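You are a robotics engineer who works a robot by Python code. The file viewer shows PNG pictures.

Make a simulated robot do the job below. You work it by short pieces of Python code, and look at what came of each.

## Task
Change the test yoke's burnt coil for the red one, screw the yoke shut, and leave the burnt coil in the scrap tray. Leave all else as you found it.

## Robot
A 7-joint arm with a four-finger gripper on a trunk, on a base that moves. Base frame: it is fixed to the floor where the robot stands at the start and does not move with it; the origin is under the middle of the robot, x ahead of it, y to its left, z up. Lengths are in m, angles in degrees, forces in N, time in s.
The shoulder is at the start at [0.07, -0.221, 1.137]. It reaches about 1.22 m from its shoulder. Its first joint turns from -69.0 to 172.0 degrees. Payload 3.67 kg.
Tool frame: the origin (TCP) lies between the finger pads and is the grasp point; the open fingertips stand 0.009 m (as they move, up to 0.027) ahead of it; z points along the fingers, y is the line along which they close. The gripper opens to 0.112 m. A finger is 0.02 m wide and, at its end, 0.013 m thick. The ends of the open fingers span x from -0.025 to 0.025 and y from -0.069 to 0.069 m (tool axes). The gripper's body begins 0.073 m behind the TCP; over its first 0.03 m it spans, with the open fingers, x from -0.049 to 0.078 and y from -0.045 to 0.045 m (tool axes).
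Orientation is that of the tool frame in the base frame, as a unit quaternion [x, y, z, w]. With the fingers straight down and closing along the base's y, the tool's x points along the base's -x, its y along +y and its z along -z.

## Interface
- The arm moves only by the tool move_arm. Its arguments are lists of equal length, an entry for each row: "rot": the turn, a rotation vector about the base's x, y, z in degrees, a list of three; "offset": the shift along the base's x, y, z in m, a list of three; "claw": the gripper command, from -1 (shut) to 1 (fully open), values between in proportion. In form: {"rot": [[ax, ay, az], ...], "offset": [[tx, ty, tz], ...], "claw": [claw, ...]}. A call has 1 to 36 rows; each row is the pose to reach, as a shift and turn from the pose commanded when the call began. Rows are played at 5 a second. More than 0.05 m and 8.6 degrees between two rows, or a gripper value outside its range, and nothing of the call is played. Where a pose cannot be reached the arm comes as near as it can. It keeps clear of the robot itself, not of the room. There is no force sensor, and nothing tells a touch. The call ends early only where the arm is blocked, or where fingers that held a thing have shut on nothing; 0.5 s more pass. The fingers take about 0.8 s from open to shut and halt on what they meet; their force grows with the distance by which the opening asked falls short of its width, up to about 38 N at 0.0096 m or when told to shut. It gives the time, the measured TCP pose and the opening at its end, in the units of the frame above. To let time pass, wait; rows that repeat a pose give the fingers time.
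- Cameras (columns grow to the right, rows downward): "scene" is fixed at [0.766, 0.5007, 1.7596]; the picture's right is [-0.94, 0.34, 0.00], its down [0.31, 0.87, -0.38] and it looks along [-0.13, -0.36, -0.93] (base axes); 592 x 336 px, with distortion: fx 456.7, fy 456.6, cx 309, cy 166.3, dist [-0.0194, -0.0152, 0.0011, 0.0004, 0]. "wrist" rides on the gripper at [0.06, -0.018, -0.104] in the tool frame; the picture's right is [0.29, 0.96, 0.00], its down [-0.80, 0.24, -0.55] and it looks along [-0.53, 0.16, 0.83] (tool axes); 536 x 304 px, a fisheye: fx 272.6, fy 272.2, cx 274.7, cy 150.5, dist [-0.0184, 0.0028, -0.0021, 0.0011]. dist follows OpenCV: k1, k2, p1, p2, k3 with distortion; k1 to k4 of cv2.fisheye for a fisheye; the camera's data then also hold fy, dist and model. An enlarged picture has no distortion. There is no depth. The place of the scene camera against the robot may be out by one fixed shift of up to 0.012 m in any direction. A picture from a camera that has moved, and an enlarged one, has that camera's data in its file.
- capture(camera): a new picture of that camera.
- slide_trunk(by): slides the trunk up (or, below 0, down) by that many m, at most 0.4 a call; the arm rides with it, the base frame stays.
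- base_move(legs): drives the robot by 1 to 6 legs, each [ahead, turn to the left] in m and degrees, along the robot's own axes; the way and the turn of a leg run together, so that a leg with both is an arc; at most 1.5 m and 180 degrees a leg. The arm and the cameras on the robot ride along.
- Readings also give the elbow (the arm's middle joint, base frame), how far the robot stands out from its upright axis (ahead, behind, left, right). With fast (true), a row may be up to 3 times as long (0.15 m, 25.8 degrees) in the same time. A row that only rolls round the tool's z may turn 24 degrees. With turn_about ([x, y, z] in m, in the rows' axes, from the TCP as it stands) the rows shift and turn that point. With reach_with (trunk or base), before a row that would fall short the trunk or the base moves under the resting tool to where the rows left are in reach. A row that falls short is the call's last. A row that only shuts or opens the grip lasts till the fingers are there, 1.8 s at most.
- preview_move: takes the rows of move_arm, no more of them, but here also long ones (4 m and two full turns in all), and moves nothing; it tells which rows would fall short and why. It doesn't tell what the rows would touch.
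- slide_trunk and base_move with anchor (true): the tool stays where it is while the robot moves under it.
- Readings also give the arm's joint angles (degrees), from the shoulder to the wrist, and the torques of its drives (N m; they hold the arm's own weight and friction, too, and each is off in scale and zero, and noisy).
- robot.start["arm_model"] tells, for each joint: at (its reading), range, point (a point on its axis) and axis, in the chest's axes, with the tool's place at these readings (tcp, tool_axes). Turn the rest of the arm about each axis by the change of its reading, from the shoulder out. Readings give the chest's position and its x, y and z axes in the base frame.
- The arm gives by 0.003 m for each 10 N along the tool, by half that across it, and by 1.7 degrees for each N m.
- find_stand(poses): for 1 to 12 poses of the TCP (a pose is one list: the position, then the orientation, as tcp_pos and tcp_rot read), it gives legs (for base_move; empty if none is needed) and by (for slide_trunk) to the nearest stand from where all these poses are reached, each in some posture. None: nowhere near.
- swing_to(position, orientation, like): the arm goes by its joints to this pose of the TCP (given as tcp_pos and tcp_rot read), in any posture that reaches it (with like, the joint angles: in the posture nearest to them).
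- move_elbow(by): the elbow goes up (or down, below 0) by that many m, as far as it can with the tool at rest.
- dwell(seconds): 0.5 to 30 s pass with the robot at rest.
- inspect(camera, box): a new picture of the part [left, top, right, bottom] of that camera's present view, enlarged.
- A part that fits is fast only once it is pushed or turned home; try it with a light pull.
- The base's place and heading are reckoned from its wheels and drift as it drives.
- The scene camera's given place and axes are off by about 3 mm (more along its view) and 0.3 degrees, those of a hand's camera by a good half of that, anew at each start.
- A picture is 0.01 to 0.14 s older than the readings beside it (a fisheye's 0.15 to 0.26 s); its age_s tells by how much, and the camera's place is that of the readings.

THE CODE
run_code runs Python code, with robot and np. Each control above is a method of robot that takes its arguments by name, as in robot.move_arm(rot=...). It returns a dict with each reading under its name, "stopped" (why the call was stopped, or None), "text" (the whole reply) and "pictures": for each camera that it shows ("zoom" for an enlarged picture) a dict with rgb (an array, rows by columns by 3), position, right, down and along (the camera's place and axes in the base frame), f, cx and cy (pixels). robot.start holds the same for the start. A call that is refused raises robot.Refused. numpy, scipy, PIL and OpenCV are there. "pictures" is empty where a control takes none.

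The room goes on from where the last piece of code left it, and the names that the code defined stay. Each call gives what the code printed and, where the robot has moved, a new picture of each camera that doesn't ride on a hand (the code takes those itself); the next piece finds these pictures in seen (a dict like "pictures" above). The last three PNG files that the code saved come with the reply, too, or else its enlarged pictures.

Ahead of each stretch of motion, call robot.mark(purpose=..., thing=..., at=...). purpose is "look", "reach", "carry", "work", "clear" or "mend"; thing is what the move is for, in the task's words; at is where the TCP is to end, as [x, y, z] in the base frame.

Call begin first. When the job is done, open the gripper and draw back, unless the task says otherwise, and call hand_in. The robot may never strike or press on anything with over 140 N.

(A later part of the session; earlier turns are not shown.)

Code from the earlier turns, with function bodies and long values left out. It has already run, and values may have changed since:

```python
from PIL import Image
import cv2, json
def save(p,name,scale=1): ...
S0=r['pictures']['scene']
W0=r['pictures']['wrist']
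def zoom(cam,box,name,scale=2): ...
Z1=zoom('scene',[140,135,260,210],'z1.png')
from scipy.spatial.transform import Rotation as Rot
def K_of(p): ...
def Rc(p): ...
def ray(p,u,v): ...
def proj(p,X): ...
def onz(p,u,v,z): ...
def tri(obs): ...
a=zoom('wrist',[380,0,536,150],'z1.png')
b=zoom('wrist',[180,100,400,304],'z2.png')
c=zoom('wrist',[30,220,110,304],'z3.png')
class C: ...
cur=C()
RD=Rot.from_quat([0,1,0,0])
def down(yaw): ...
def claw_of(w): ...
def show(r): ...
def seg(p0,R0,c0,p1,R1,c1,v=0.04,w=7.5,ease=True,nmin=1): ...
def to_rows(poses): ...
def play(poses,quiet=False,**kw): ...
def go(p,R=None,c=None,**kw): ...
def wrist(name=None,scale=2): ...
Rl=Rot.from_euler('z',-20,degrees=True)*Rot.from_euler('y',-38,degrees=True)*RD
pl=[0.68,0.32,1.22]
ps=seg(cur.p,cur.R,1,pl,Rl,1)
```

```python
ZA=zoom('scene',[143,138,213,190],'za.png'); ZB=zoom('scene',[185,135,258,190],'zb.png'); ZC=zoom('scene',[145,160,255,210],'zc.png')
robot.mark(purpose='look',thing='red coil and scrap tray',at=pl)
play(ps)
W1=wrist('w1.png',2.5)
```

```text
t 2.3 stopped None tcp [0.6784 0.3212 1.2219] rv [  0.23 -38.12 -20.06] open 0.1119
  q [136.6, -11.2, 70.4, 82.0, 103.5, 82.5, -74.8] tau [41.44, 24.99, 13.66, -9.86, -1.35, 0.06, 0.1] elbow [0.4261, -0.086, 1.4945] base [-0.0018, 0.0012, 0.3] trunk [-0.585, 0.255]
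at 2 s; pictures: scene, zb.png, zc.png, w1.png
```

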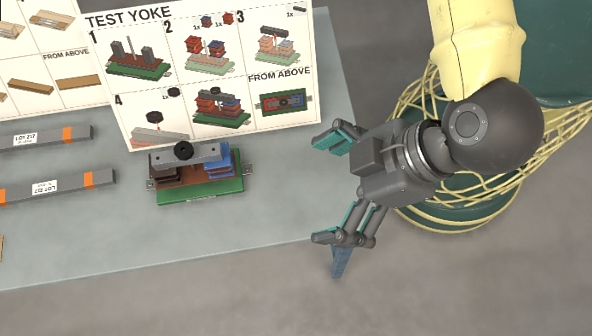

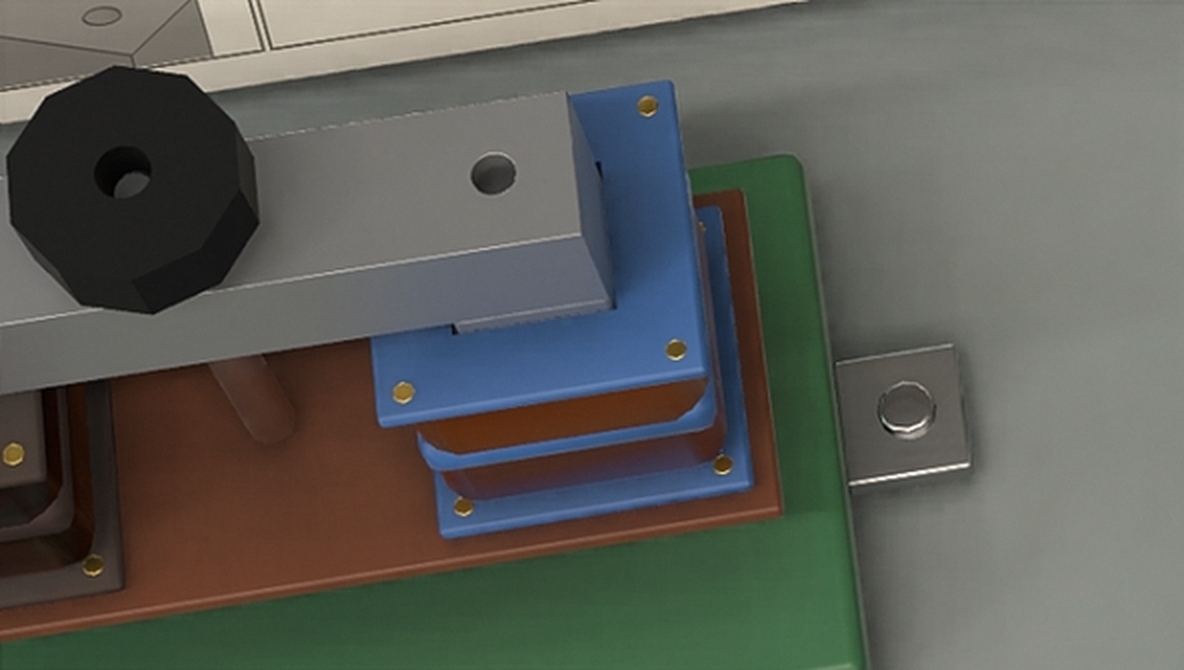

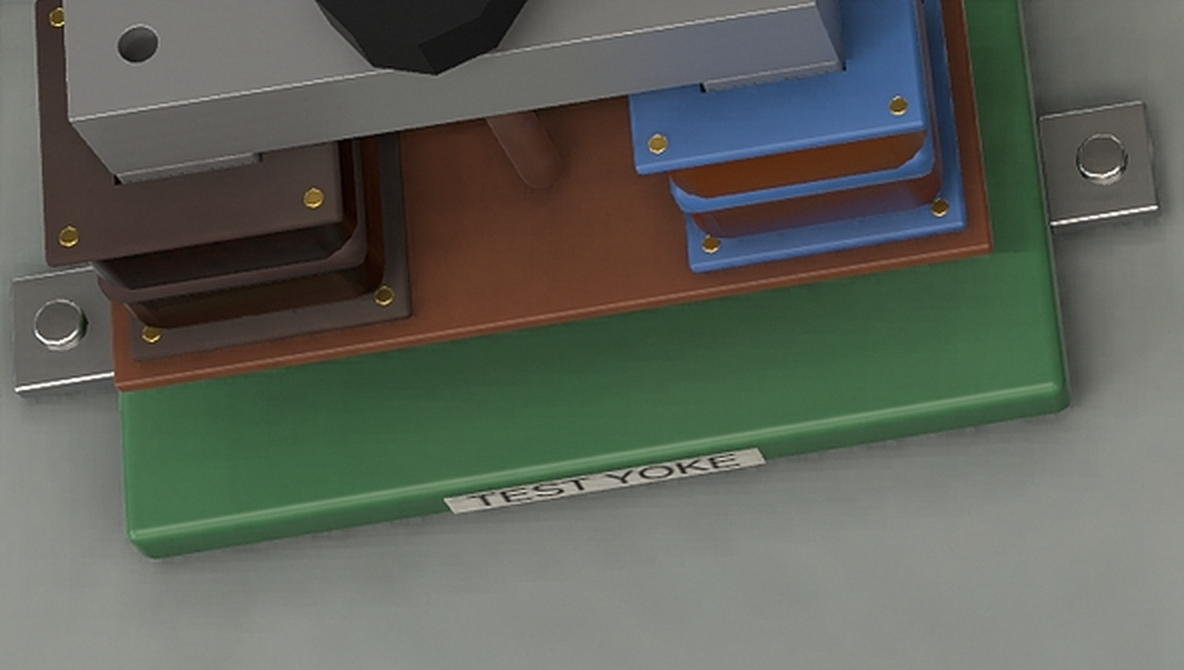

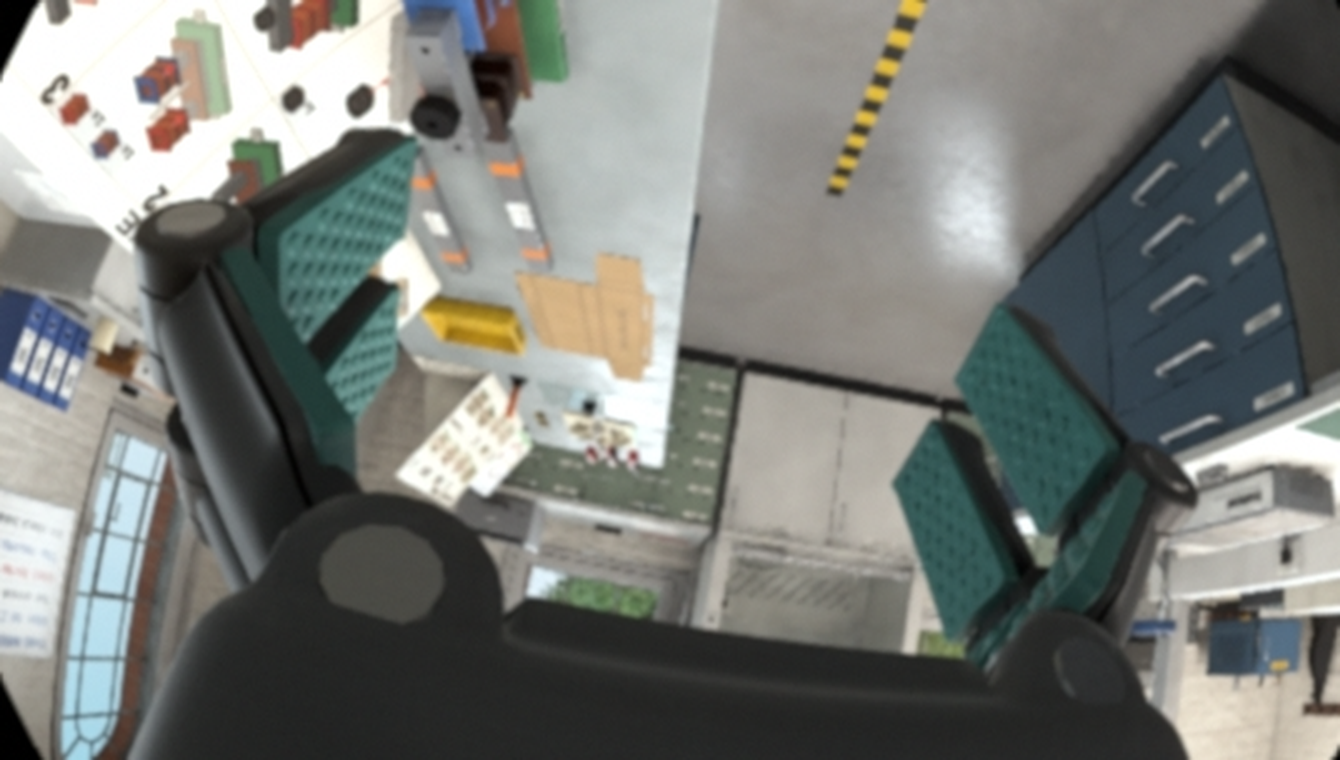

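```python
def zoomr(cam,box,name,scale=2,rot=180):
    p=robot.inspect(camera=cam,box=box)['pictures']['zoom']; im=Image.fromarray(p['rgb']); im=im.resize((int(im.width*scale),int(im.height*scale)),Image.LANCZOS).rotate(rot,expand=True); im.save(name); return p
a=zoomr('wrist',[155,95,275,205],'z1.png')
b=zoomr('wrist',[195,140,265,195],'z2.png')
c=zoomr('wrist',[160,105,215,155],'z3.png')
```

```text
at 2 s; pictures: z1.png, z2.png, z3.png
```

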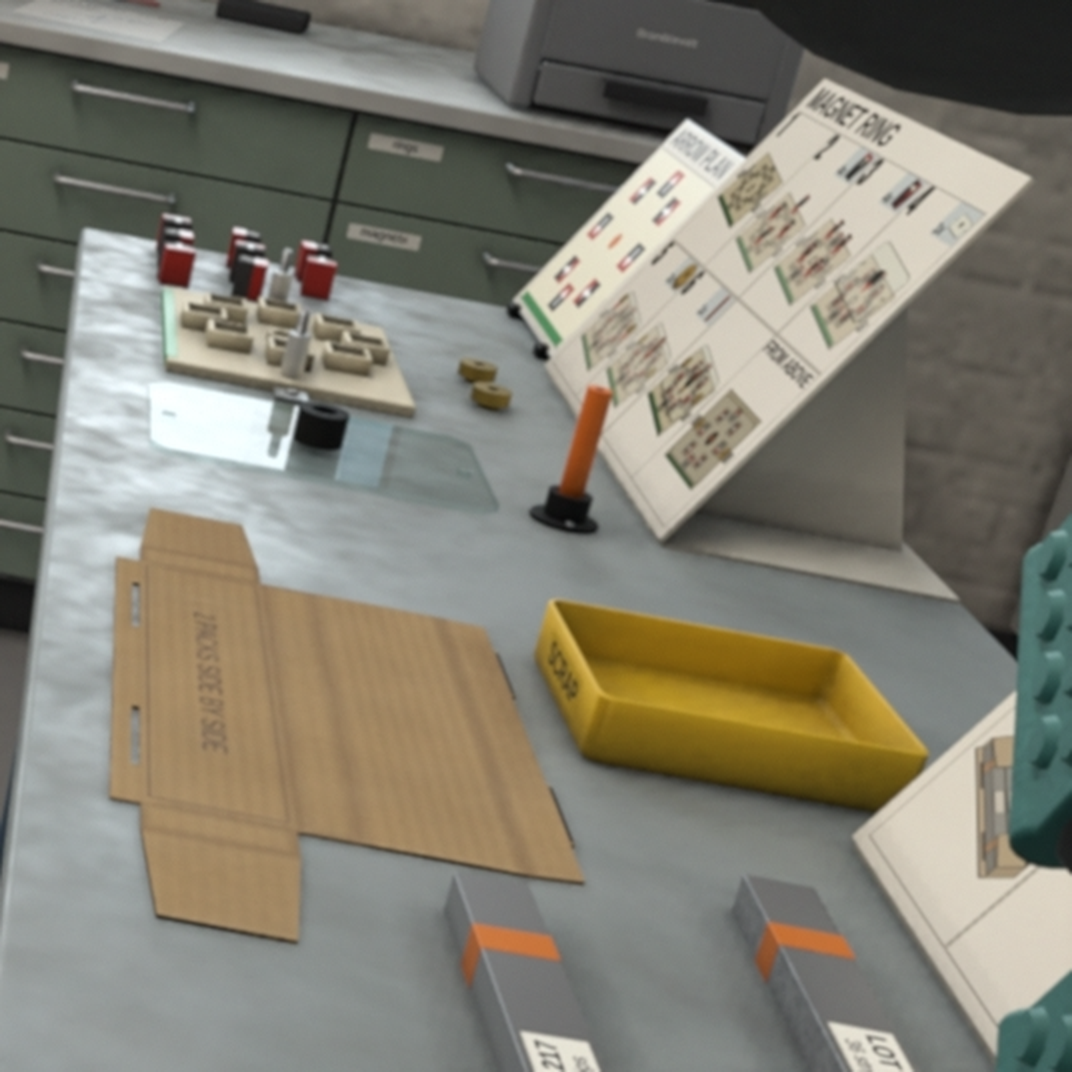

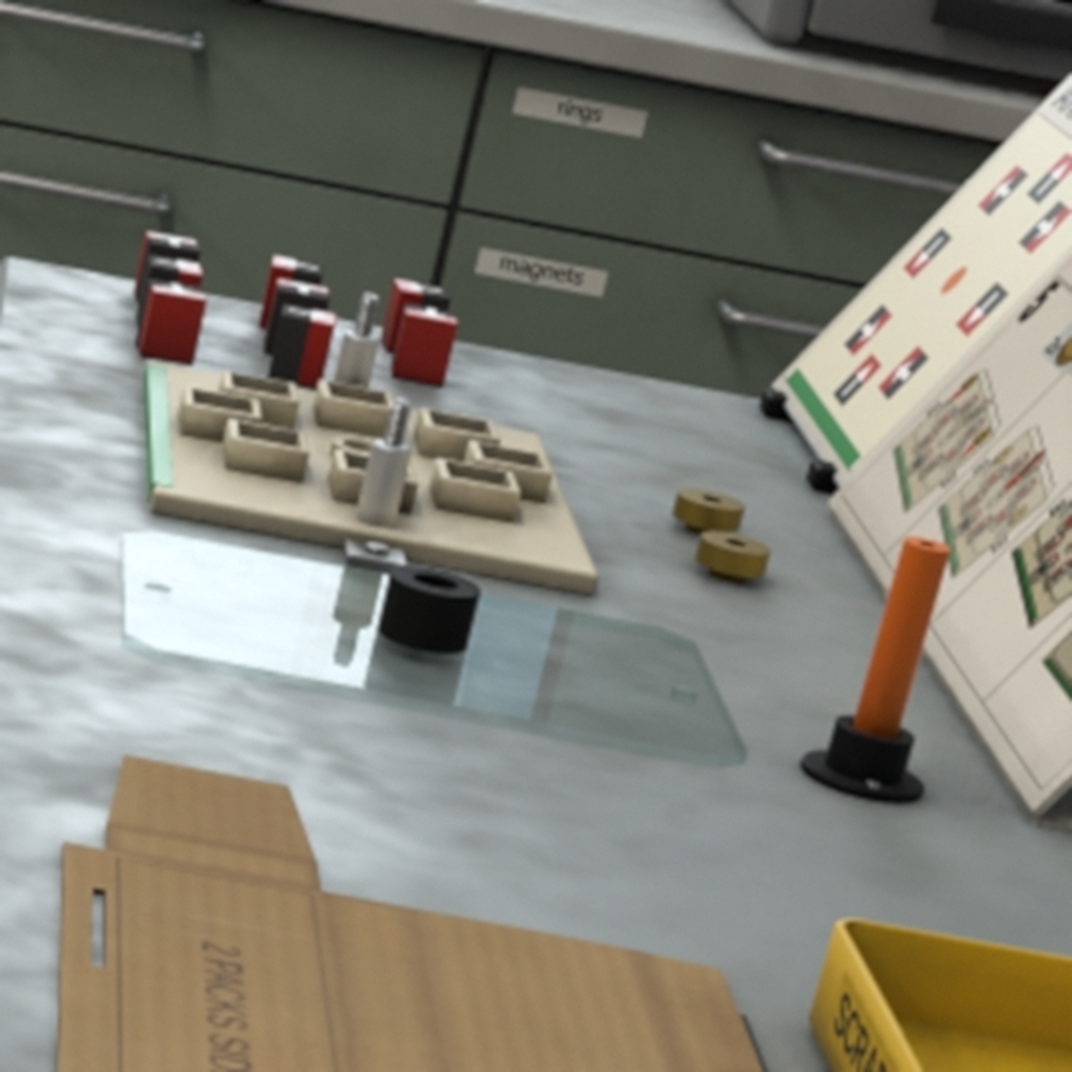

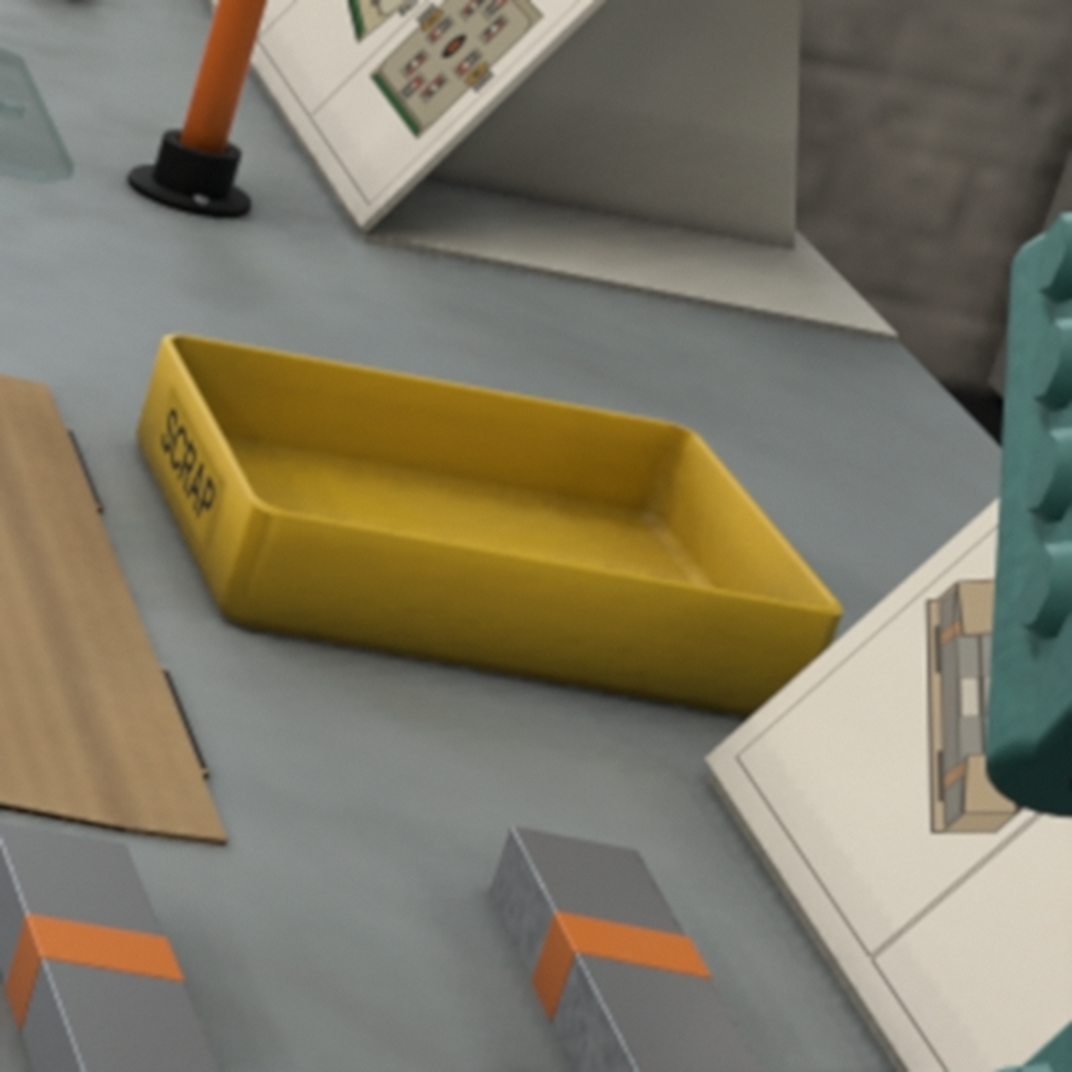

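```python
WT=c; WT1=a
a=zoomr('wrist',[130,0,250,100],'z1.png'); WY1=a
b=zoomr('wrist',[440,140,536,260],'z2.png')
c=zoomr('wrist',[430,30,536,190],'z3.png')
```

```text
at 2 s; pictures: z1.png, z2.png, z3.png
```

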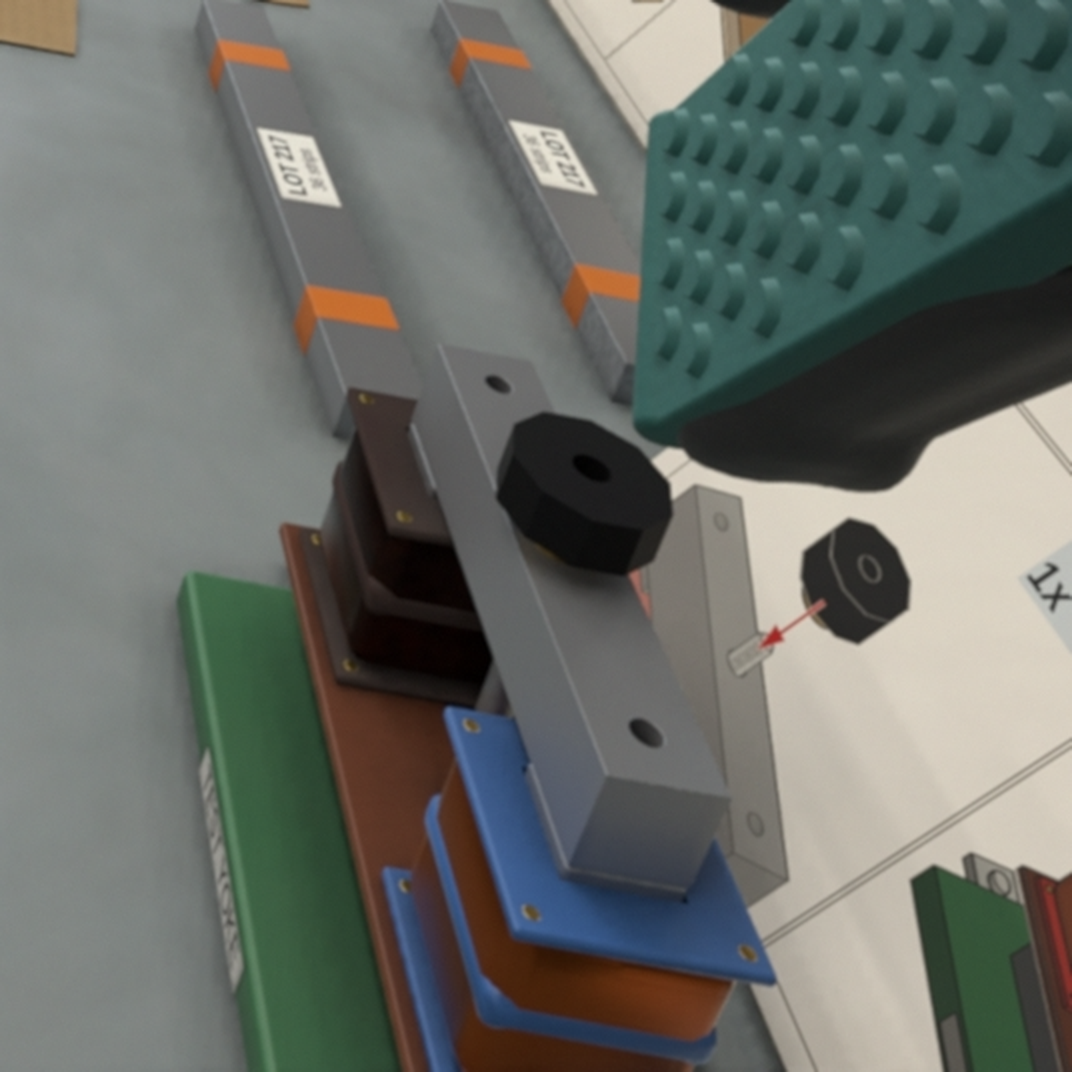

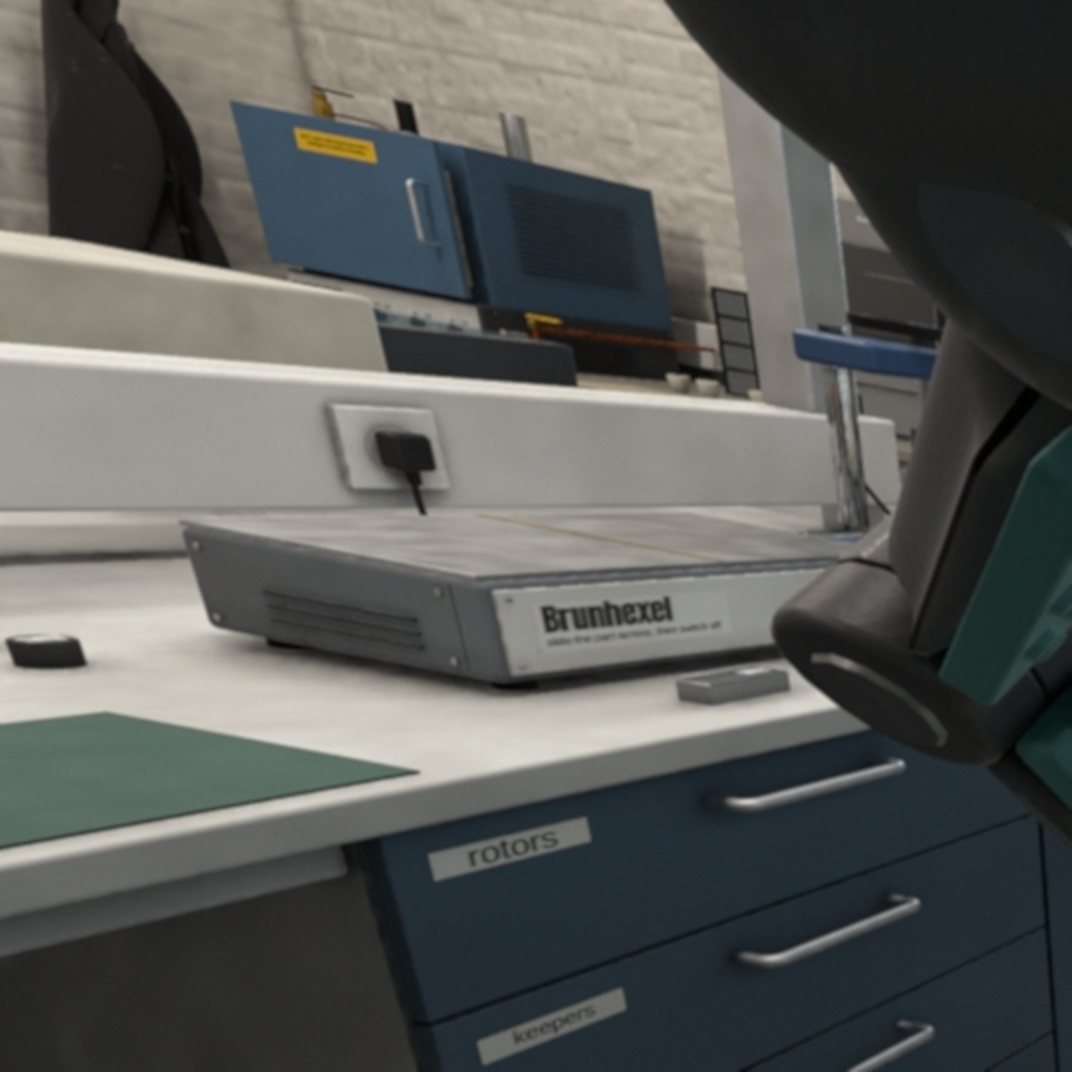

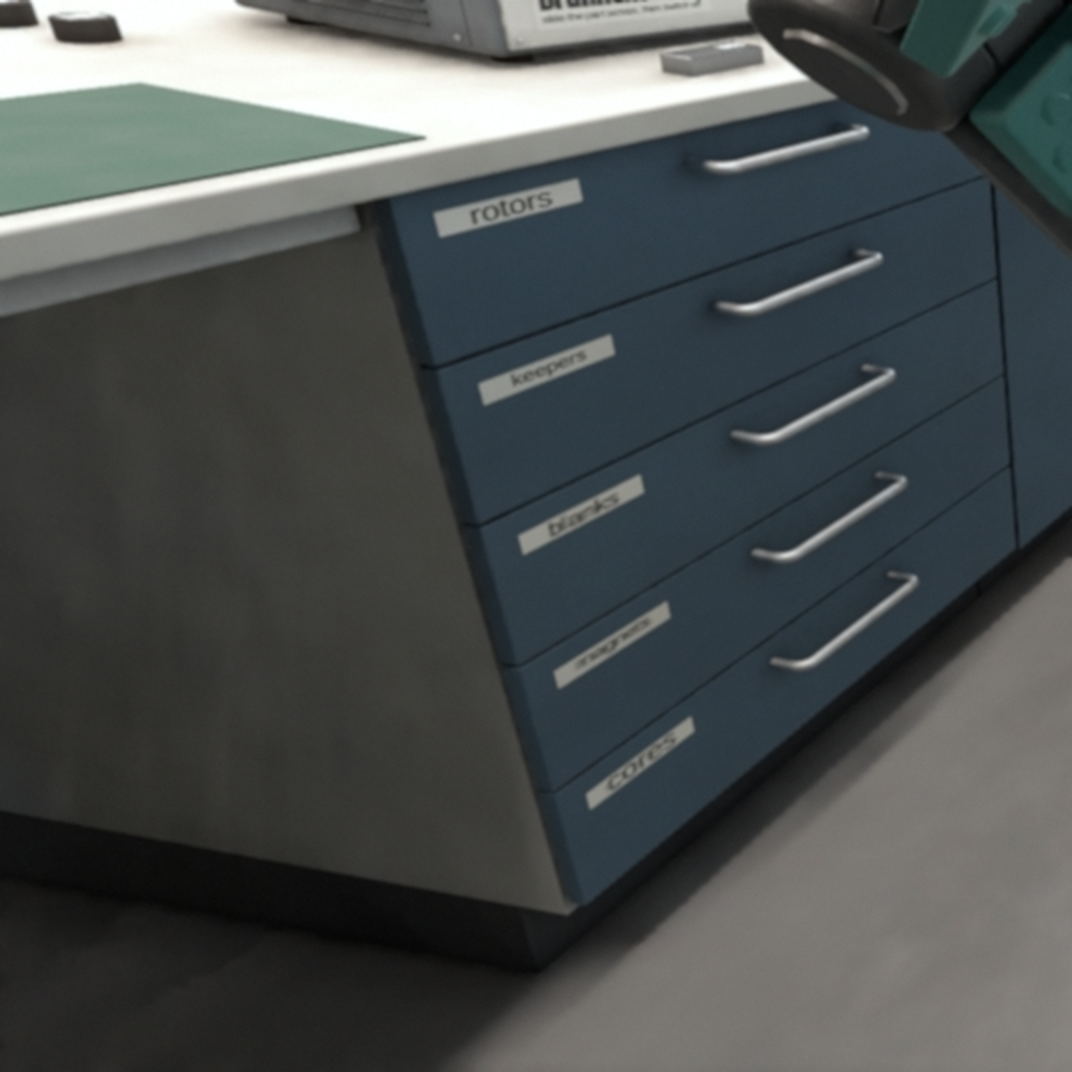

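```python
a=zoomr('wrist',[0,70,90,180],'z1.png')
b=zoomr('wrist',[0,0,170,110],'z2.png')
c=zoomr('wrist',[250,120,430,270],'z3.png')
```

```text
at 2 s; pictures: z1.png, z2.png, z3.png
```

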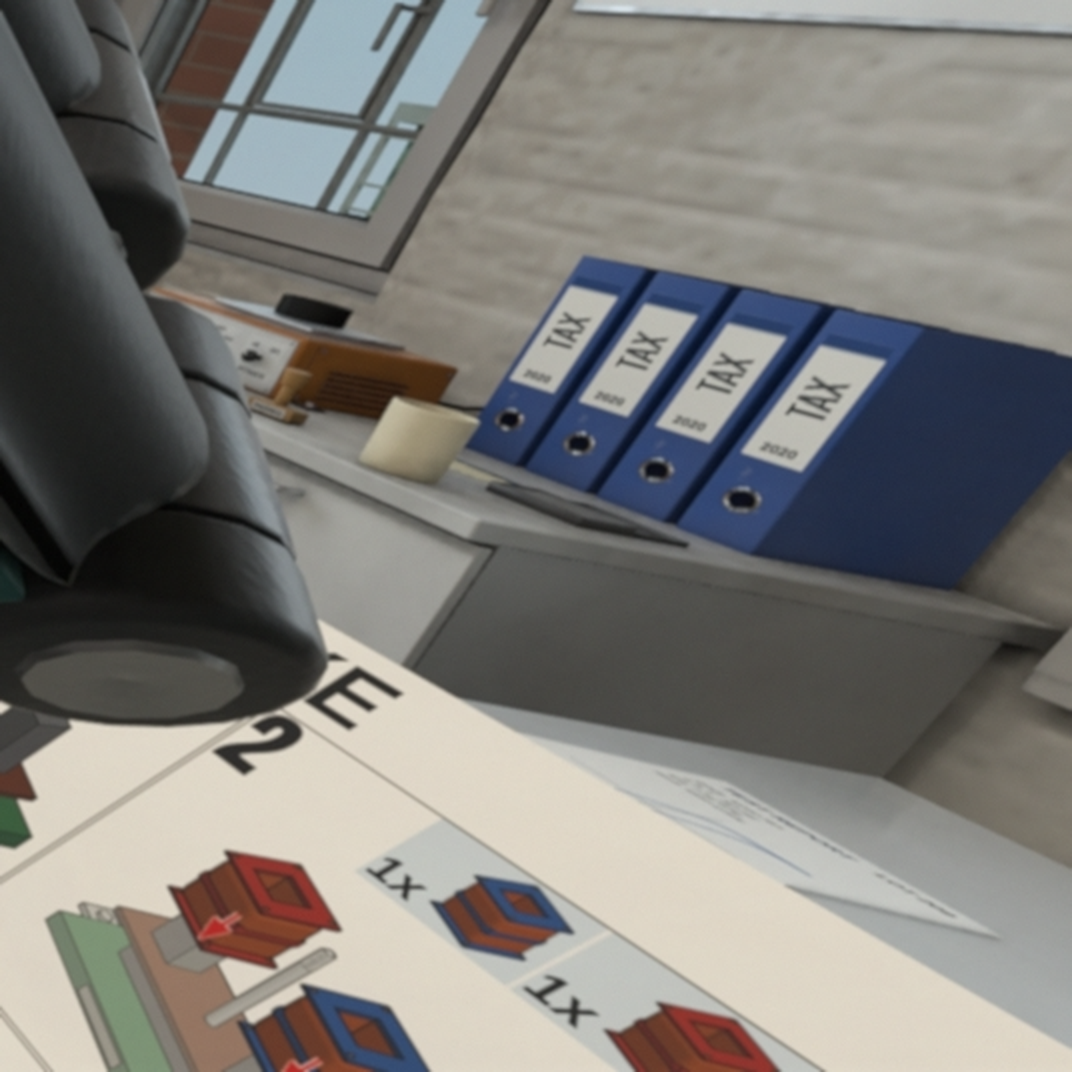

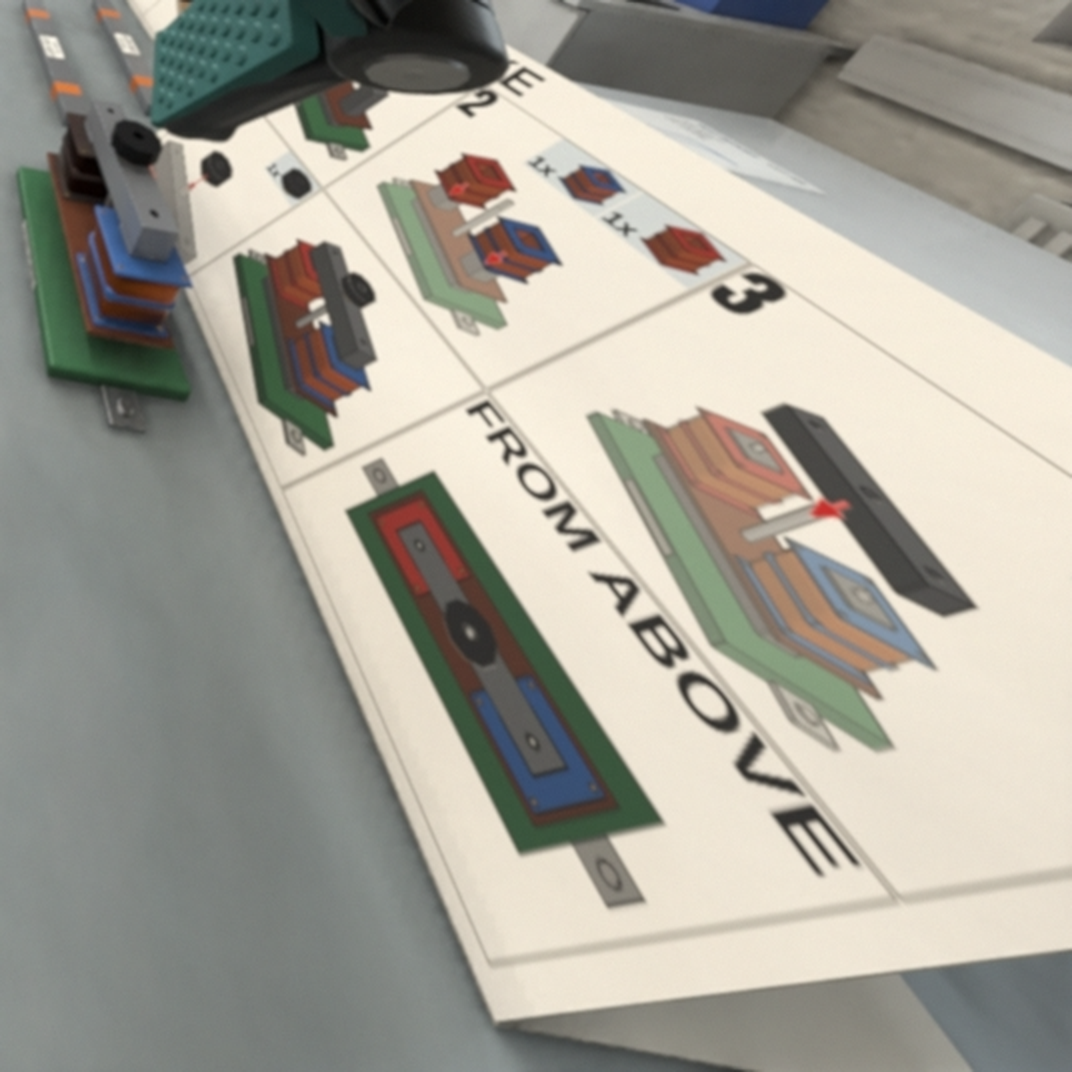

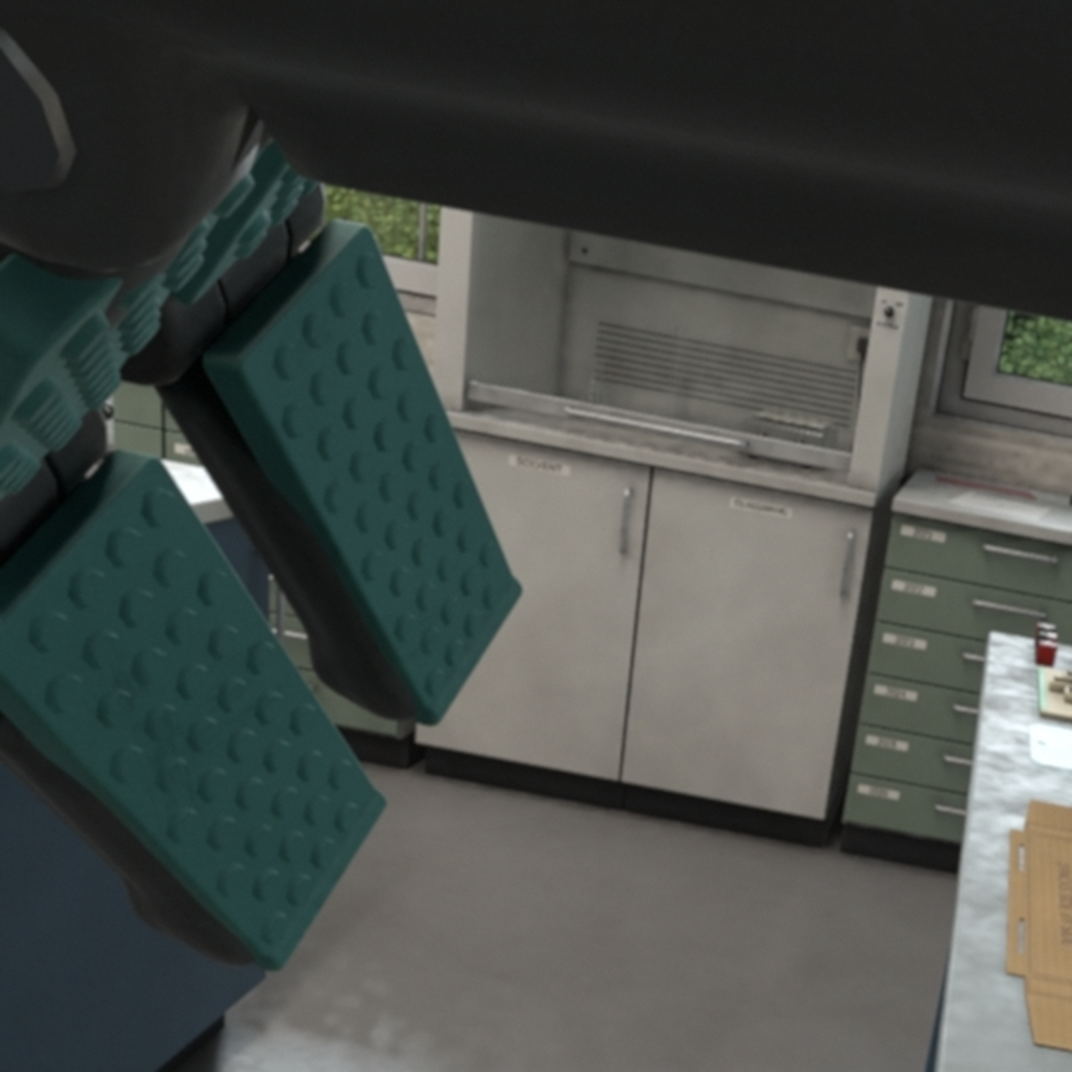

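```python
WS1=b
a=zoomr('wrist',[490,50,536,270],'z1.png')
b=zoomr('wrist',[0,10,50,170],'z2.png')
c=zoomr('wrist',[135,80,200,200],'z3.png')
```

```text
at 2 s; pictures: z1.png, z2.png, z3.png
```

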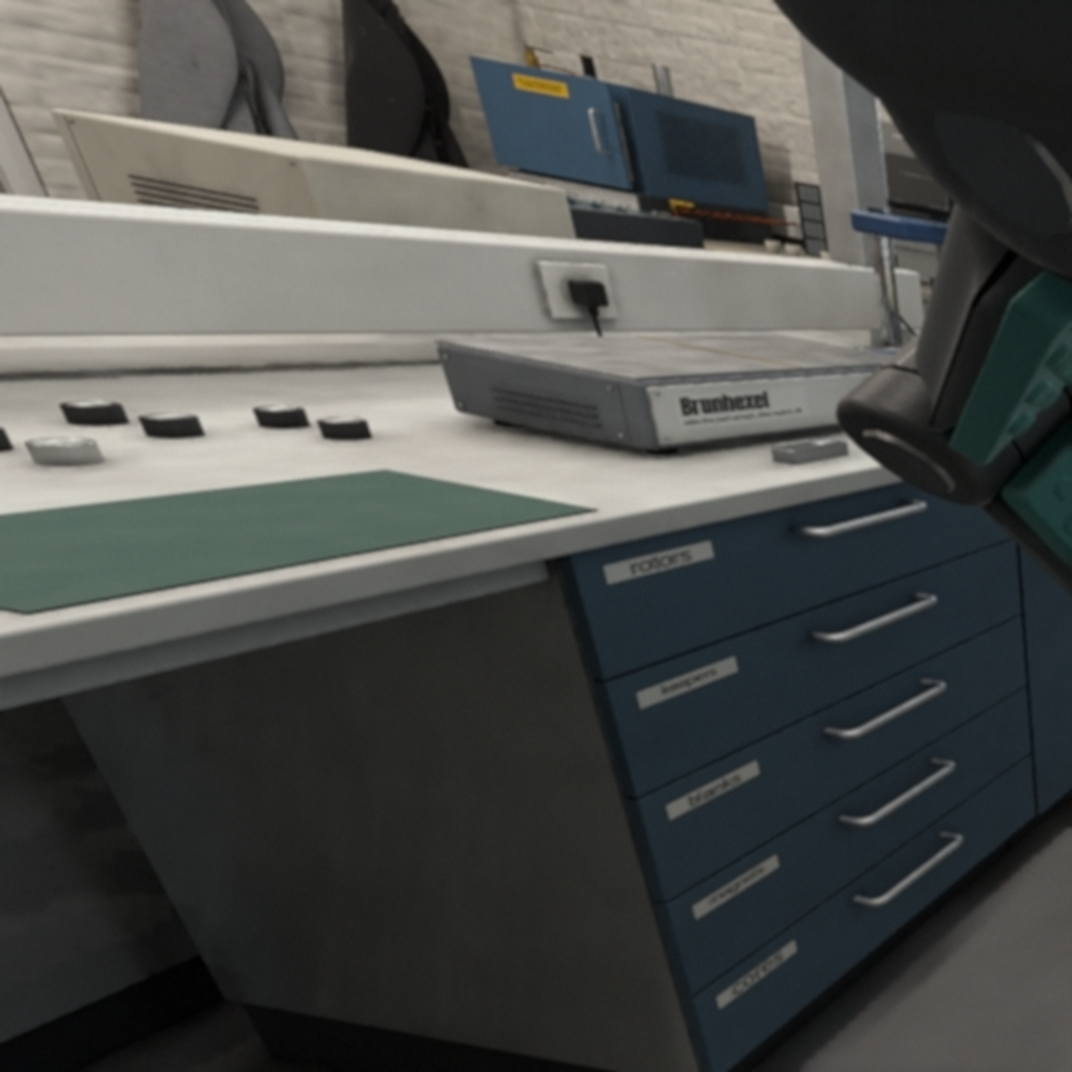

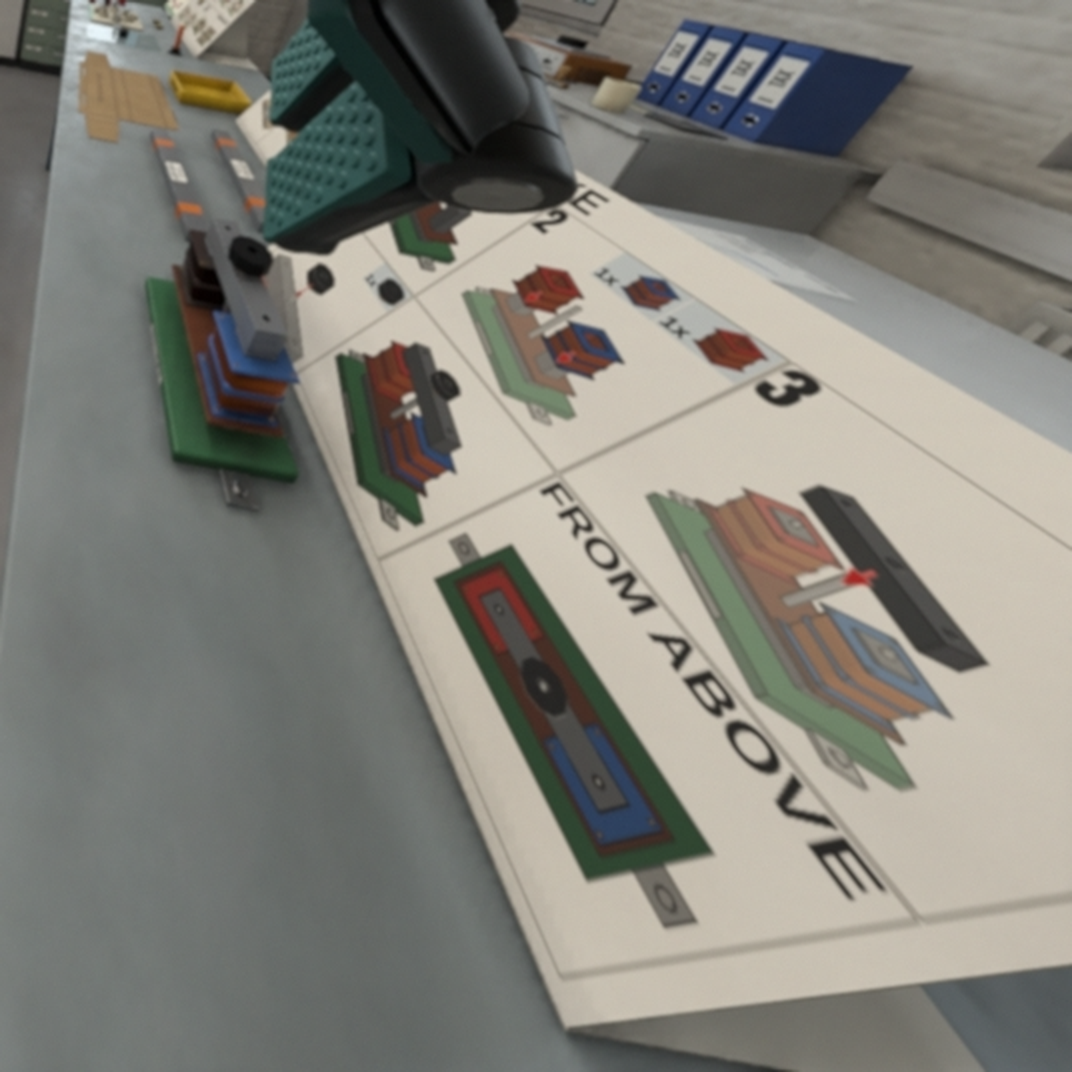

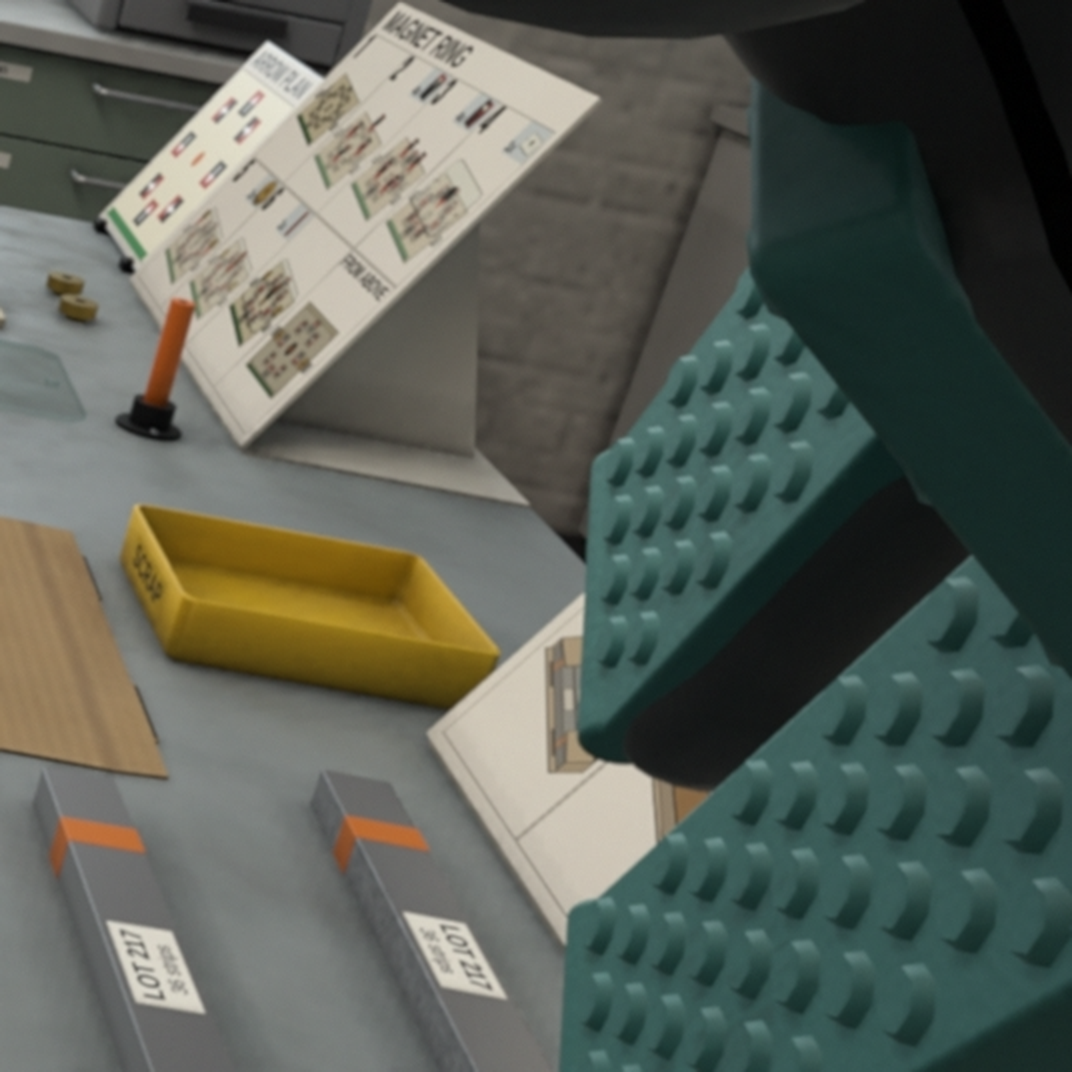

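```python
AM=robot.start['arm_model']; AT=np.array(AM['at']); RNG=np.array(AM['range']); PT=np.array(AM['point']); AX=np.array(AM['axis']); AX/=np.linalg.norm(AX,axis=1)[:,None]
def fk(q,r=None,chest=None):
    r=r or cur.r
    Rm=np.eye(3); t=np.zeros(3); pts=[]
    for i in range(7):
        pts.append(Rm@PT[i]+t)
        Ri=Rot.from_rotvec(AX[i]*np.radians(q[i]-AT[i])).as_matrix()
        t=t+Rm@(PT[i]-Ri@PT[i]); Rm=Rm@Ri
    Cm,cp=(np.array(r['chest axes']).T,np.array(r['chest position'])) if chest is None else chest
    return cp+Cm@(Rm@np.array(AM['tcp'])+t),Rot.from_matrix(Cm@Rm@np.array(AM['tool_axes']).T),np.array([cp+Cm@p for p in pts])
p,R,pts=fk(cur.r['joint angles']); print(p,(R*Rot.from_quat(cur.r['tcp_rot']).inv()).magnitude(),pts)
def rr(u,v): return ((1071-u+0.5)/2-0.5,(1071-v+0.5)/2-0.5)
def h(u,v,s=2): return ((u+0.5)/s-0.5,(v+0.5)/s-0.5)
for n,a,b in [('holeB',(712,128),(646,733)),('holeR',(216,205),(498,384)),('nut',(441,126),(591,467)),('bluerivFL',(646,288),(471,725)),('bluerivFR',(846,256),(531,912)),('bluerivBR',(825,78),(747,953)),('burntFL',(158,365),(365,398)),('burntFR',(361,332),(404,517)),('burntbotFR',(420,414),(351,665)),('bluebotFL',(691,371),(405,886))]:
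    print(n,tri([(Z1,*h(*a)),(WY1,*rr(*b))]))
for yaw in (-100,-120):
  for pl in ([0.68,0.08,1.42],[0.6,0.0,1.40]):
    Rl=Rot.from_euler('z',yaw,degrees=True)*Rot.from_euler('y',-30,degrees=True)*RD
    print(yaw,pl,robot.preview_move(**to_rows(seg(cur.p,cur.R,1,pl,Rl,1)))['text'])
```

```text
[0.6768 0.3219 1.2227] 0.001965004393547404 [[ 0.0686 -0.1358  1.1371]
 [ 0.0686 -0.2211  1.1371]
 [ 0.1737 -0.1908  1.2483]
 [ 0.4234 -0.0864  1.4946]
 [ 0.4796  0.0607  1.4821]
 [ 0.5483  0.3682  1.3971]
 [ 0.5802  0.3567  1.3538]]
holeB (array([0.8137, 0.1072, 0.9908]), [0.0064, 0.0064])
holeR (array([0.915 , 0.0889, 0.9902]), [0.0067, 0.0067])
nut (array([0.8641, 0.0981, 1.0105]), [0.0065, 0.0065])
bluerivFL (array([0.8388, 0.1239, 0.9628]), [0.0068, 0.0068])
bluerivFR (array([0.7967, 0.1317, 0.9636]), [0.0066, 0.0066])
bluerivBR (array([0.7891, 0.0909, 0.9645]), [0.0063, 0.0063])
burntFL (array([0.9404, 0.106 , 0.9625]), [0.0069, 0.0069])
burntFR (array([0.8983, 0.1131, 0.9623]), [0.0068, 0.0068])
burntbotFR (array([0.8987, 0.1133, 0.9143]), [0.0072, 0.0072])
bluebotFL (array([0.8392, 0.1242, 0.9145]), [0.0067, 0.0067])
-100 [0.68, 0.08, 1.42] every row is in reach
-100 [0.6, 0.0, 1.4] every row is in reach
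-120 [0.68, 0.08, 1.42] would fall short: row 15, 16 (row 15: the arm would meet the robot's body; short by 0.015 m and 5.0 degrees; the last pose is in reach with the trunk moved by 0.05 m; with reach_with the robot looks for a place from which the rows are in reach)
-120 [0.6, 0.0, 1.4] every row is in reach
at 2 s; pictures: scene
```

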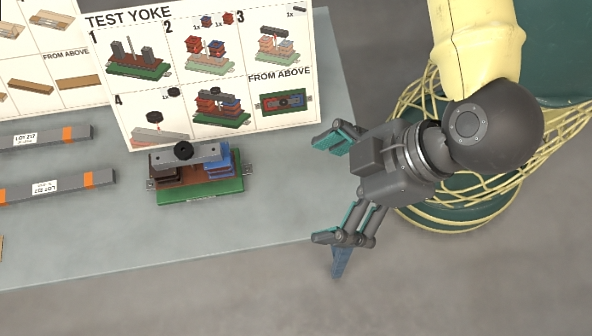

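```python
pl=[0.62,0.05,1.42]; Rl=Rot.from_euler('z',-110,degrees=True)*Rot.from_euler('y',-30,degrees=True)*RD
robot.mark(purpose='look',thing='red coil',at=pl)
go(pl,Rl)
W2=wrist(); Image.fromarray(W2['rgb']).resize((1340,760),Image.LANCZOS).rotate(180).save('w2.png')
```

```text
t 5.8 stopped None tcp [0.6211 0.0502 1.4206] rv [  -0.06  -29.8  -110.04] open 0.1119
  q [154.4, -1.1, 48.0, 73.6, 149.1, 115.1, -26.7] tau [37.88, 15.02, 6.56, -11.63, -0.44, 0.66, 0.11] elbow [0.3188, -0.1859, 1.5949] base [-0.0018, 0.0012, 0.3] trunk [-0.585, 0.255]
at 6 s; pictures: scene, w2.png
```

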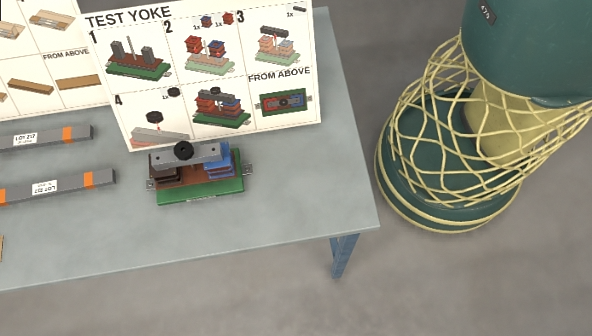

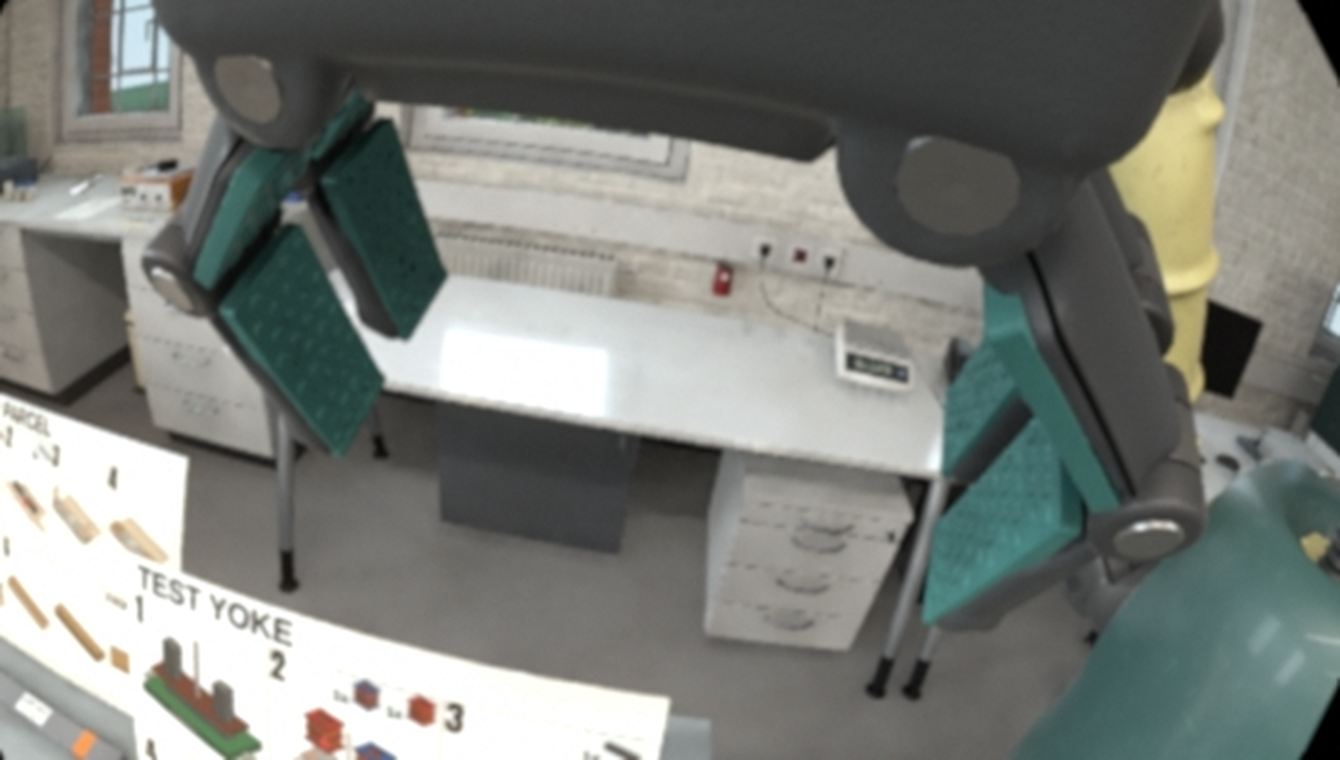

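```python
a=zoomr('wrist',[222,167,272,217],'z1.png')
b=zoomr('wrist',[0,70,80,190],'z2.png')
c=zoomr('wrist',[440,170,536,270],'z3.png')
```

```text
at 6 s; pictures: z1.png, z2.png, z3.png
```

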